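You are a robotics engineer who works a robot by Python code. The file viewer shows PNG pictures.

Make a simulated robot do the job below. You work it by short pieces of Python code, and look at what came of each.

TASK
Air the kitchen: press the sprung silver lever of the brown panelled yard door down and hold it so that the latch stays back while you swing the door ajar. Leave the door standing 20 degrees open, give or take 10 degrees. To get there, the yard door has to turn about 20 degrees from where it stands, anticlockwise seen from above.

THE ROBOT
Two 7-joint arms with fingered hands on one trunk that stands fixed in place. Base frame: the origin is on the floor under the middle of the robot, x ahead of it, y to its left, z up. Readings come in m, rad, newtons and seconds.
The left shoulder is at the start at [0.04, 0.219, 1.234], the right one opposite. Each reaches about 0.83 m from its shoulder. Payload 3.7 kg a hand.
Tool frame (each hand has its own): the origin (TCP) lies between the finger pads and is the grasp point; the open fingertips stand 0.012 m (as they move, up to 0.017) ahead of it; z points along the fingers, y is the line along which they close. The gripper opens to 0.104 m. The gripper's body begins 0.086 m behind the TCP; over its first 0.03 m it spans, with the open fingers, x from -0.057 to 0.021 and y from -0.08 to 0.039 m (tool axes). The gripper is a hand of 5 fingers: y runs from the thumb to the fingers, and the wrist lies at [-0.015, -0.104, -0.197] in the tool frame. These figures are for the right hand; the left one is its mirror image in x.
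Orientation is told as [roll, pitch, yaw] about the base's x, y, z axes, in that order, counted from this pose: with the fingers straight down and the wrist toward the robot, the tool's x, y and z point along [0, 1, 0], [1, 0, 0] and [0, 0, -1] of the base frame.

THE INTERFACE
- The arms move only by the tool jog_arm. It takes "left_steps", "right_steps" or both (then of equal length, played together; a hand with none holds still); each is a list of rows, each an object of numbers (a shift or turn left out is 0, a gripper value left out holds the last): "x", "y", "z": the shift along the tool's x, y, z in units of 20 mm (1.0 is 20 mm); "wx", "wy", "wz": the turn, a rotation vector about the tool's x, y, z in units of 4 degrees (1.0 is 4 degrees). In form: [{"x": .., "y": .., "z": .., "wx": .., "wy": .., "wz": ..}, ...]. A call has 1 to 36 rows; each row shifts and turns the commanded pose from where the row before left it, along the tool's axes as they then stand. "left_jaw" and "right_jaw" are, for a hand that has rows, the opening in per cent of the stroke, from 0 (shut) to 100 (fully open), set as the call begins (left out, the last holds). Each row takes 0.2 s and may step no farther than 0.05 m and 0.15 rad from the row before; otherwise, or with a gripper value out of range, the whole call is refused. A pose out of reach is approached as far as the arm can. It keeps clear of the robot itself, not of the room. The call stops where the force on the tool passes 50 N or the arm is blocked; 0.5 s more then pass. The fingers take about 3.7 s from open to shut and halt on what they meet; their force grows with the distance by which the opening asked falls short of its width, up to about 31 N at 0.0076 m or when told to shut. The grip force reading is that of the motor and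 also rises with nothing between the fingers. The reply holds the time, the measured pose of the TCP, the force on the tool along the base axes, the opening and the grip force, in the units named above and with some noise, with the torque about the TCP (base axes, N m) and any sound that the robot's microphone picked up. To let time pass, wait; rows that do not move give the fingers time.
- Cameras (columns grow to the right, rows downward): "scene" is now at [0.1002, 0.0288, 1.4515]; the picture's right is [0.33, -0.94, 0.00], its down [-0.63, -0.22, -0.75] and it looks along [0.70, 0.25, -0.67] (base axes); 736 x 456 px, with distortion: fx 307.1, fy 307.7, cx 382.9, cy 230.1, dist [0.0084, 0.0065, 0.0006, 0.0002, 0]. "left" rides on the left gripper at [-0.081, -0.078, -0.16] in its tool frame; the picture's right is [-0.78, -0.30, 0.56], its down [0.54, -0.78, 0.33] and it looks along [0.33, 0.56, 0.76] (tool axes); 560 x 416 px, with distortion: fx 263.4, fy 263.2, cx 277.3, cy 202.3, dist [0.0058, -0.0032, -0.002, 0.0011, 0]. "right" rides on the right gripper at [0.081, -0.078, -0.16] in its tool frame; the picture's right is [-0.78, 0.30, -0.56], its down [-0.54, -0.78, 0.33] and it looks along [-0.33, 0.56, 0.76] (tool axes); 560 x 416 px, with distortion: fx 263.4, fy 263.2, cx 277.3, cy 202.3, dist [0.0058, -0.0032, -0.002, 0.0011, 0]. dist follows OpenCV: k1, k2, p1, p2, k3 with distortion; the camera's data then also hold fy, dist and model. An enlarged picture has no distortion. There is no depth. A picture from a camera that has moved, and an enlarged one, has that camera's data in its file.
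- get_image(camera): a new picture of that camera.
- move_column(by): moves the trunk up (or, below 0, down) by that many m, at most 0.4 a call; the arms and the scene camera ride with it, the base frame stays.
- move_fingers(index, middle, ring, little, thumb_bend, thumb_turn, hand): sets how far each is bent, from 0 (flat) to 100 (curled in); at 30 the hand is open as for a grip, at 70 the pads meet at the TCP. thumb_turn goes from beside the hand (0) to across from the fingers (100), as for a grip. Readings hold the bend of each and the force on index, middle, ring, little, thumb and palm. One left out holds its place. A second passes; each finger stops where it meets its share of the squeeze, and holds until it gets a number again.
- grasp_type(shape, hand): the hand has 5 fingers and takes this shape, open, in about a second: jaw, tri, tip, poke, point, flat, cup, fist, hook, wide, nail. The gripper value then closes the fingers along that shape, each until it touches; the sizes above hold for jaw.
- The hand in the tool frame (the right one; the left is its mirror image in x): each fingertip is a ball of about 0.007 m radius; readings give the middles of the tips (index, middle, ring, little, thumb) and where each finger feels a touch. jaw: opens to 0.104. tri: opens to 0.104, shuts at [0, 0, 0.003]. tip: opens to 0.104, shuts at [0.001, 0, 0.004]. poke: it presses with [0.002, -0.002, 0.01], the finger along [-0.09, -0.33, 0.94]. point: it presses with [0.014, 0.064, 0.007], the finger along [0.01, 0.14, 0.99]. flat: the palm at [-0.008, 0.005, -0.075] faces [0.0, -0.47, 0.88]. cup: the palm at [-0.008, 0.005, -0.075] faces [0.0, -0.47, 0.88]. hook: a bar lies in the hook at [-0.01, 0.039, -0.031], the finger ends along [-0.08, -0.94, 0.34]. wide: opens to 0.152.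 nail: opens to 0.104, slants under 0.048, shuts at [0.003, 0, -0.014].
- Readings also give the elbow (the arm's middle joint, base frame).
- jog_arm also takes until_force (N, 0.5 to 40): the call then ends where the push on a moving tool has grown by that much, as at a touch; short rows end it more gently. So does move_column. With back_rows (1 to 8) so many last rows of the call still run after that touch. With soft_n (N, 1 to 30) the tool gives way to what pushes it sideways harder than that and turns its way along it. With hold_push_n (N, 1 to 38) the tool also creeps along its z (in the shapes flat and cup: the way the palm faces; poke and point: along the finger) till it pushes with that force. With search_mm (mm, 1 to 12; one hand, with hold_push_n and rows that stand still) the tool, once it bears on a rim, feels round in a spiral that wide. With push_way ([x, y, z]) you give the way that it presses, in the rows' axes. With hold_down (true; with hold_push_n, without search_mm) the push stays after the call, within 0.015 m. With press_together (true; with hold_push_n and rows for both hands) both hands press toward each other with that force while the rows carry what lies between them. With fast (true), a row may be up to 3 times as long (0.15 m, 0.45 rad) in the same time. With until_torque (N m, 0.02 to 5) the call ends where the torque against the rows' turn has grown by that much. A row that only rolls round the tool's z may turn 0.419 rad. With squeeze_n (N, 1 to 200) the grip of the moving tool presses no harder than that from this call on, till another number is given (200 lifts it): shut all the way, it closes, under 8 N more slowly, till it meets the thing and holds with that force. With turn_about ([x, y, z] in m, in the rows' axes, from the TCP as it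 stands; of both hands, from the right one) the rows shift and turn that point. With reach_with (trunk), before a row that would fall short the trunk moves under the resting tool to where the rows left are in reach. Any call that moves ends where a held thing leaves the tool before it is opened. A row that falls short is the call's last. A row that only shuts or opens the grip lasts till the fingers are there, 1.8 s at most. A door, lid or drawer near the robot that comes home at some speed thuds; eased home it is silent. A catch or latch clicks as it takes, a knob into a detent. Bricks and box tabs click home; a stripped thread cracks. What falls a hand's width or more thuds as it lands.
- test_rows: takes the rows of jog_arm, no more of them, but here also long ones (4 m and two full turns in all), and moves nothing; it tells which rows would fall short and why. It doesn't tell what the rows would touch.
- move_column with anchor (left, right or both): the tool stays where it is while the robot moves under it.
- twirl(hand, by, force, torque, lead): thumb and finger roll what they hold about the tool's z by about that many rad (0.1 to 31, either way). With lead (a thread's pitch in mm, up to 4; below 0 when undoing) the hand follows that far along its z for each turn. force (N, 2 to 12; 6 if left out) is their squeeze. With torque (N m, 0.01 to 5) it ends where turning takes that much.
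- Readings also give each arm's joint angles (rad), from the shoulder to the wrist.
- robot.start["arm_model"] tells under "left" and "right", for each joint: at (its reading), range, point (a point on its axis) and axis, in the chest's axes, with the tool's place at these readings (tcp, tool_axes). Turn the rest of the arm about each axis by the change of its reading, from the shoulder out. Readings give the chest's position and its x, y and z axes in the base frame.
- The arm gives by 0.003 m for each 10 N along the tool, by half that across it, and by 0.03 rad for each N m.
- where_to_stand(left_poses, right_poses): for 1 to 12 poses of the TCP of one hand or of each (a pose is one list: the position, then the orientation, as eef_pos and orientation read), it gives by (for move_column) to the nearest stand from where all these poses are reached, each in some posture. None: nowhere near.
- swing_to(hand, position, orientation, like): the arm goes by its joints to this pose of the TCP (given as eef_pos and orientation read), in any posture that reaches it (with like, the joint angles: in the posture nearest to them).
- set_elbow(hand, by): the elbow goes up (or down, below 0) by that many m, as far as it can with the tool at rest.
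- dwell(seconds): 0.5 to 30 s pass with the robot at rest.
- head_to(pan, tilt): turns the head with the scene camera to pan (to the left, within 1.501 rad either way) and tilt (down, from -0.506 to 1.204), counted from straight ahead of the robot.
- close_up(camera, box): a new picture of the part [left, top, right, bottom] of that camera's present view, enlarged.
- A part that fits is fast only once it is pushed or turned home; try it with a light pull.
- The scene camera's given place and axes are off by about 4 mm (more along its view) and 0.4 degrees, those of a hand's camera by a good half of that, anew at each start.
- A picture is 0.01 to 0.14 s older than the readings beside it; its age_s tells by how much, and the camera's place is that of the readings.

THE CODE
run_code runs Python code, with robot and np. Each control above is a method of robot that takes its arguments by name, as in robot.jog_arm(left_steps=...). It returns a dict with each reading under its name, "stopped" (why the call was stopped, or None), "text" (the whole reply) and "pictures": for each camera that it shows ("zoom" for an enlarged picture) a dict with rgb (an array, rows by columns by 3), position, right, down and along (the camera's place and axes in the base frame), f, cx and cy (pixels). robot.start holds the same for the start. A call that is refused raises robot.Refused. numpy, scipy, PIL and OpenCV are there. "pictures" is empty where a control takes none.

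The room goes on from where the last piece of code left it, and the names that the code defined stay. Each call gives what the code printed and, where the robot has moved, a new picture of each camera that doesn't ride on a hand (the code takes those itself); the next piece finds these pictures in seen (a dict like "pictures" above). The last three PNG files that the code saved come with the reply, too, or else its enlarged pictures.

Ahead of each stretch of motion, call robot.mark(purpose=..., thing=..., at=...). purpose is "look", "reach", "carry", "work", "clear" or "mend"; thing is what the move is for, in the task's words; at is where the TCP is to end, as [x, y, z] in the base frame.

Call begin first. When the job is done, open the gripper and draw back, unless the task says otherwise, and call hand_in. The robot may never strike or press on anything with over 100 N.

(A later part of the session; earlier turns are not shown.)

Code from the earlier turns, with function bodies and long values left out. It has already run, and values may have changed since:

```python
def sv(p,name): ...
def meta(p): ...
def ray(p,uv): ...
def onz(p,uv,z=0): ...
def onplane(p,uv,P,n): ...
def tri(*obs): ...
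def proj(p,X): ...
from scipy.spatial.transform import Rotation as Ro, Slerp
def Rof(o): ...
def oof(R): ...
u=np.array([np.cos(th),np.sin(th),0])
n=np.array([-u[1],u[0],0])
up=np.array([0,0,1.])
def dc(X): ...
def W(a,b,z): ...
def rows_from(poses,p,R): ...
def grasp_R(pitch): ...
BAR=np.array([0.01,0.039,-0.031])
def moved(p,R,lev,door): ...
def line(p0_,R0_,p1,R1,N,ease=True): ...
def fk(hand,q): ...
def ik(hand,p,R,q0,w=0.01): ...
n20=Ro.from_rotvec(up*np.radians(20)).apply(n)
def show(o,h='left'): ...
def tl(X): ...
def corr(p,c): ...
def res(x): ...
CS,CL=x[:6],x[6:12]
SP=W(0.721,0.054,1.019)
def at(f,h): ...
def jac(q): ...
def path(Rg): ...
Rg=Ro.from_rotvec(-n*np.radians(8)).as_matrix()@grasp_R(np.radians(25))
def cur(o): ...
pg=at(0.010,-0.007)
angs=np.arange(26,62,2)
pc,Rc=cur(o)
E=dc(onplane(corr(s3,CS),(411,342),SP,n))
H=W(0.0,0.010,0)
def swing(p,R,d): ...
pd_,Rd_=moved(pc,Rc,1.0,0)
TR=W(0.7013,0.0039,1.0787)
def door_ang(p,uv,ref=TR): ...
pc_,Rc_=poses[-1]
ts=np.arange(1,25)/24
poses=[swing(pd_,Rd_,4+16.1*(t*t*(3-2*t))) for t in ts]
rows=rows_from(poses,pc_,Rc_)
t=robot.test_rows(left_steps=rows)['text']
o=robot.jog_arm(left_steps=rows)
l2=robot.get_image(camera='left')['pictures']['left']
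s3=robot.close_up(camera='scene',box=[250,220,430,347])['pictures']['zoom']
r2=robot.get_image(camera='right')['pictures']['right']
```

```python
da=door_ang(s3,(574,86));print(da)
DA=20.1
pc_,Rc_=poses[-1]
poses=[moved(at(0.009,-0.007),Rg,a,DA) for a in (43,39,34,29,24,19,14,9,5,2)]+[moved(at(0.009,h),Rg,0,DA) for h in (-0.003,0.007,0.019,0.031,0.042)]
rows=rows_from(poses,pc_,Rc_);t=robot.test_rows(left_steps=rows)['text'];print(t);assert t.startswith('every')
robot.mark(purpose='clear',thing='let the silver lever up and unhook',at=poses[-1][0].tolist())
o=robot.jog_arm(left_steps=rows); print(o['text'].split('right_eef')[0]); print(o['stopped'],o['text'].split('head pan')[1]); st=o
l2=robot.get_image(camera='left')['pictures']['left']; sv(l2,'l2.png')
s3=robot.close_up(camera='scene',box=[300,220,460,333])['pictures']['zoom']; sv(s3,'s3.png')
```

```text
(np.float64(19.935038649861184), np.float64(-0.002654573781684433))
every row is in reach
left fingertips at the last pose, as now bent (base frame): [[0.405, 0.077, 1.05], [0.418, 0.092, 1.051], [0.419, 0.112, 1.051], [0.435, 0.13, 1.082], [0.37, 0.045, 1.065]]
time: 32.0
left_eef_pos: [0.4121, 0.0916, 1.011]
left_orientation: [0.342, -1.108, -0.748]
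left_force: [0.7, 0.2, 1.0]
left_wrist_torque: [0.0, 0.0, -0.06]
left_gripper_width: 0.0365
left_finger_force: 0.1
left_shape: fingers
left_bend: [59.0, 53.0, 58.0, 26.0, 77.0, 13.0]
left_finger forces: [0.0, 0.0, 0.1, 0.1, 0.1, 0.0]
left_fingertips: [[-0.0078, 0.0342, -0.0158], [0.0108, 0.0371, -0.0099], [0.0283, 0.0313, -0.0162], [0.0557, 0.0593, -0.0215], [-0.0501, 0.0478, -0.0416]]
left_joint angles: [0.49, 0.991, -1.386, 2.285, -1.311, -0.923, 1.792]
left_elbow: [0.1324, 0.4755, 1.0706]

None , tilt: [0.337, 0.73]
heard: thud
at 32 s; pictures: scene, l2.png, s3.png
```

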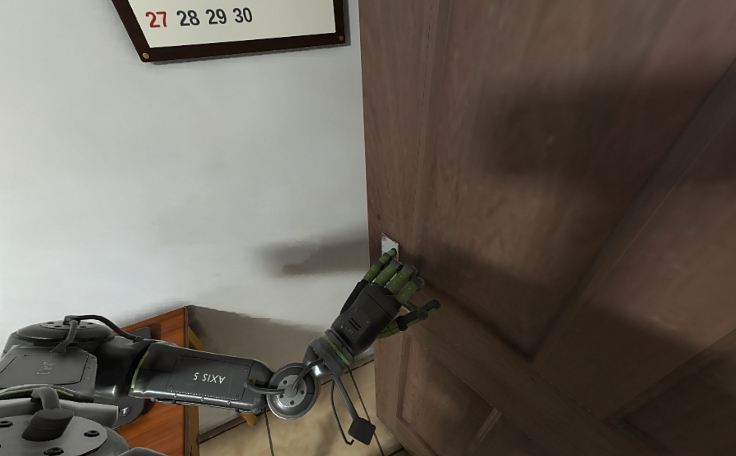

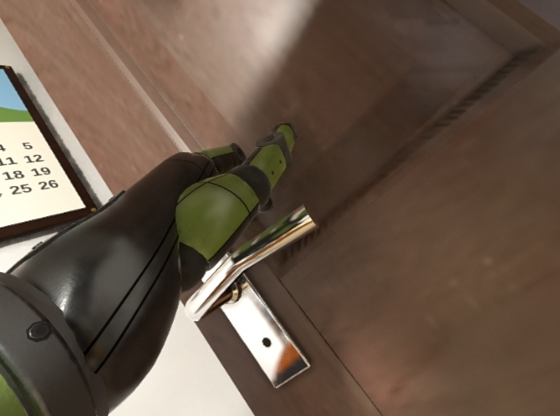

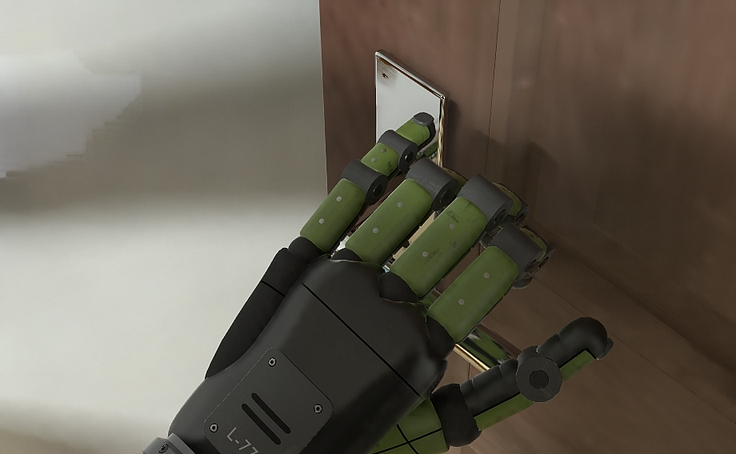

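```python
print(door_ang(s3,(445,98)))
pc_,Rc_=poses[-1]
way=[(-0.003,0.043,0),(-0.02,0.043,0.003),(-0.04,0.042,0.012),(-0.06,0.037,0.028),(-0.08,0.027,0.05),(-0.097,0.013,0.075),(-0.11,-0.002,0.10),(-0.118,-0.014,0.12),(-0.122,-0.02,0.13)]
poses=[moved(at(f,h)+u*a,Rg,0,DA) for f,h,a in way]
rows=rows_from(poses,pc_,Rc_);t=robot.test_rows(left_steps=rows)['text'];print(t);assert t.startswith('every')
robot.mark(purpose='clear',thing='draw back from the yard door',at=poses[-1][0].tolist())
o=robot.jog_arm(left_steps=rows[:4]); print(o['stopped'],o['left_force'],o['text'].split('head pan')[1]); assert o['stopped'] is None
o=robot.jog_arm(left_steps=rows[4:],left_jaw=100); print(o['text']); st=o
l2=robot.get_image(camera='left')['pictures']['left']; sv(l2,'l2.png')
s3=robot.close_up(camera='scene',box=[300,220,460,333])['pictures']['zoom']; sv(s3,'s3.png')
r3=robot.get_image(camera='right')['pictures']['right']; sv(r3,'r3.png')
```

```text
(np.float64(19.8529354772517), np.float64(-0.004403642734772006))
every row is in reach
left fingertips at the last pose, as now bent (base frame): [[0.341, 0.252, 0.987], [0.354, 0.266, 0.991], [0.355, 0.285, 0.99], [0.371, 0.304, 1.022], [0.306, 0.219, 1.005]]
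None [0.2, 0.6, 0.1] , tilt: [0.337, 0.73]
time: 35.3
left_eef_pos: [0.3461, 0.2664, 0.9502]
left_orientation: [0.342, -1.108, -0.746]
left_force: [-0.6, 1.1, -0.1]
left_wrist_torque: [0.04, -0.02, -0.02]
left_gripper_width: 0.04
left_finger_force: 0.1
left_shape: hook
left_bend: [59.0, 53.0, 58.0, 67.0, 77.0, 13.0]
left_finger forces: [0.0, 0.0, 0.0, 0.0, 0.0, 0.0]
left_fingertips: [[-0.0078, 0.0342, -0.0158], [0.0108, 0.0371, -0.0099], [0.0283, 0.0313, -0.0162], [0.0472, 0.0205, -0.0294], [-0.0501, 0.0478, -0.0416]]
left_joint angles: [0.302, 1.431, -1.503, 2.065, -1.885, -1.192, 2.548]
left_elbow: [0.0645, 0.531, 1.1741]
right_eef_pos: [0.0906, -0.2405, 0.6293]
right_orientation: [-0.003, 0.446, 0.0]
right_force: [-0.3, 0.2, 0.5]
right_wrist_torque: [-0.01, 0.01, 0.0]
right_gripper_width: 0.1035
right_finger_force: 0.0
right_shape: jaw
right_bend: [30.0, 30.0, 30.0, 30.0, 30.0, 97.0]
right_finger forces: [0.1, 0.1, 0.1, 0.0, 0.0, 0.0]
right_fingertips: [[0.0058, 0.0579, 0.0028], [-0.0111, 0.0597, 0.0039], [-0.0277, 0.0583, -0.0001], [-0.0432, 0.057, -0.019], [-0.0005, -0.0593, 0.0022]]
right_joint angles: [-0.756, 0.454, -0.255, 1.908, 0.049, -0.887, 0.483]
right_elbow: [-0.1436, -0.3538, 1.0131]
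left joints allow a turn about the tool's z of: [1.396, -1.745]
trunk travel left (down, up): [-0.472, -0.001]
chest position: [-0.001, 0.0017, 1.2343]
chest axes: [[1.0, 0.0, 0.0007], [0.0, 1.0, -0.0009], [-0.0007, 0.0009, 1.0]]
head pan, tilt: [0.337, 0.73]
at 35 s; pictures: scene, l2.png, s3.png, r3.png
```

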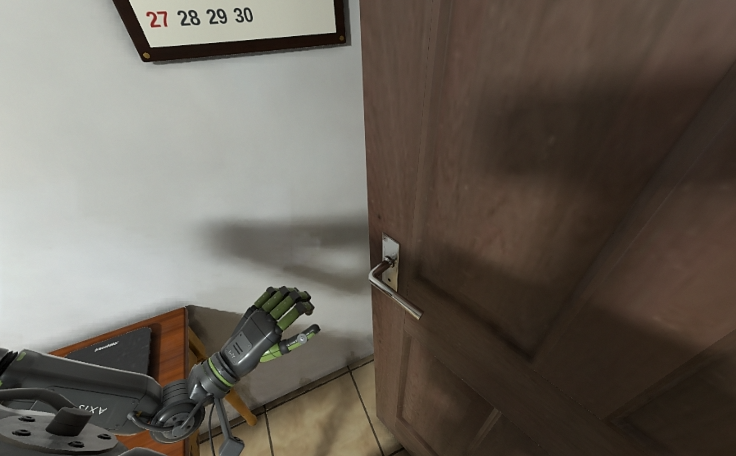

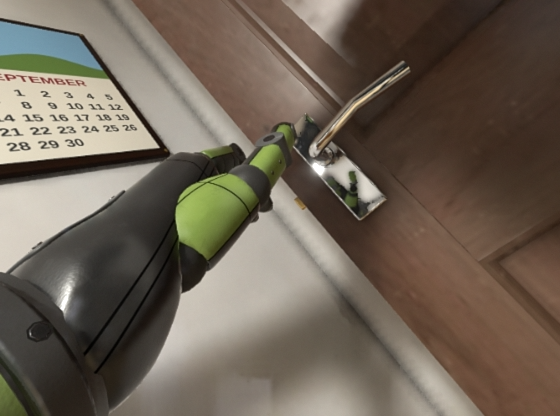

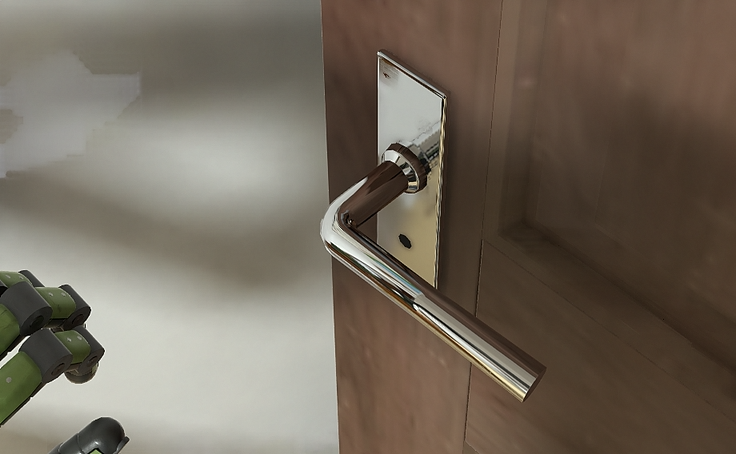

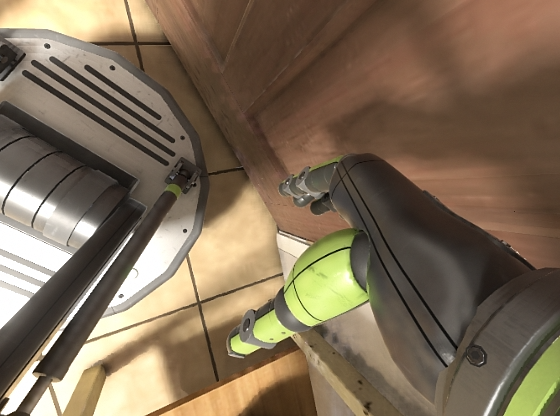

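```python
print('by plate',door_ang(s3,(446,97)))
a_=onz(r3,(147,0),0.008);b_=onz(r3,(277,228),0.008);print('by bottom edge',np.degrees(np.arctan2(*(a_-b_)[[1,0]]))-44.8)
pr_,Rr_=np.array(st['right_eef_pos']),Rof(st['right_orientation'])
print('right tips to door',[round(float((pr_+Rr_@np.array(t)-H)@n20)+0.008,3) for t in st['right_fingertips']])
s4=robot.close_up(camera='scene',box=[300,220,460,333]);print(s4.get('time'));sv(s4['pictures']['zoom'],'s4.png')
```

```text
by plate (np.float64(19.84689773964644), np.float64(-0.003739105746087601))
by bottom edge 19.17617348743469
right tips to door [0.135, 0.127, 0.12, 0.107, 0.228]
None
at 35 s; pictures: s4.png
```

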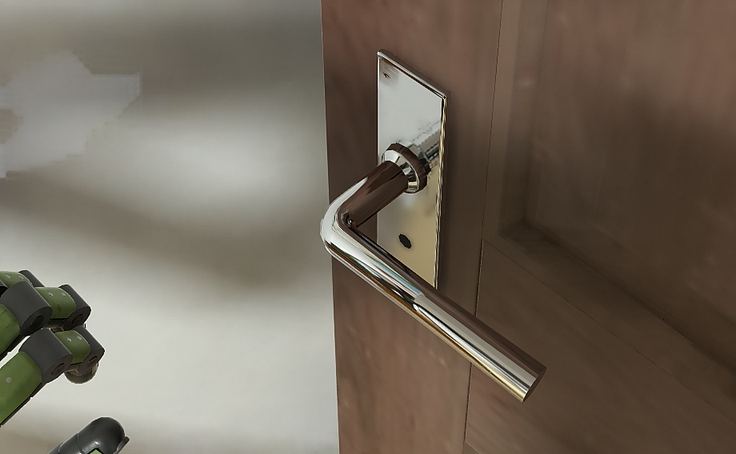

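Request:
hand_in()

```text
Handed in.
```

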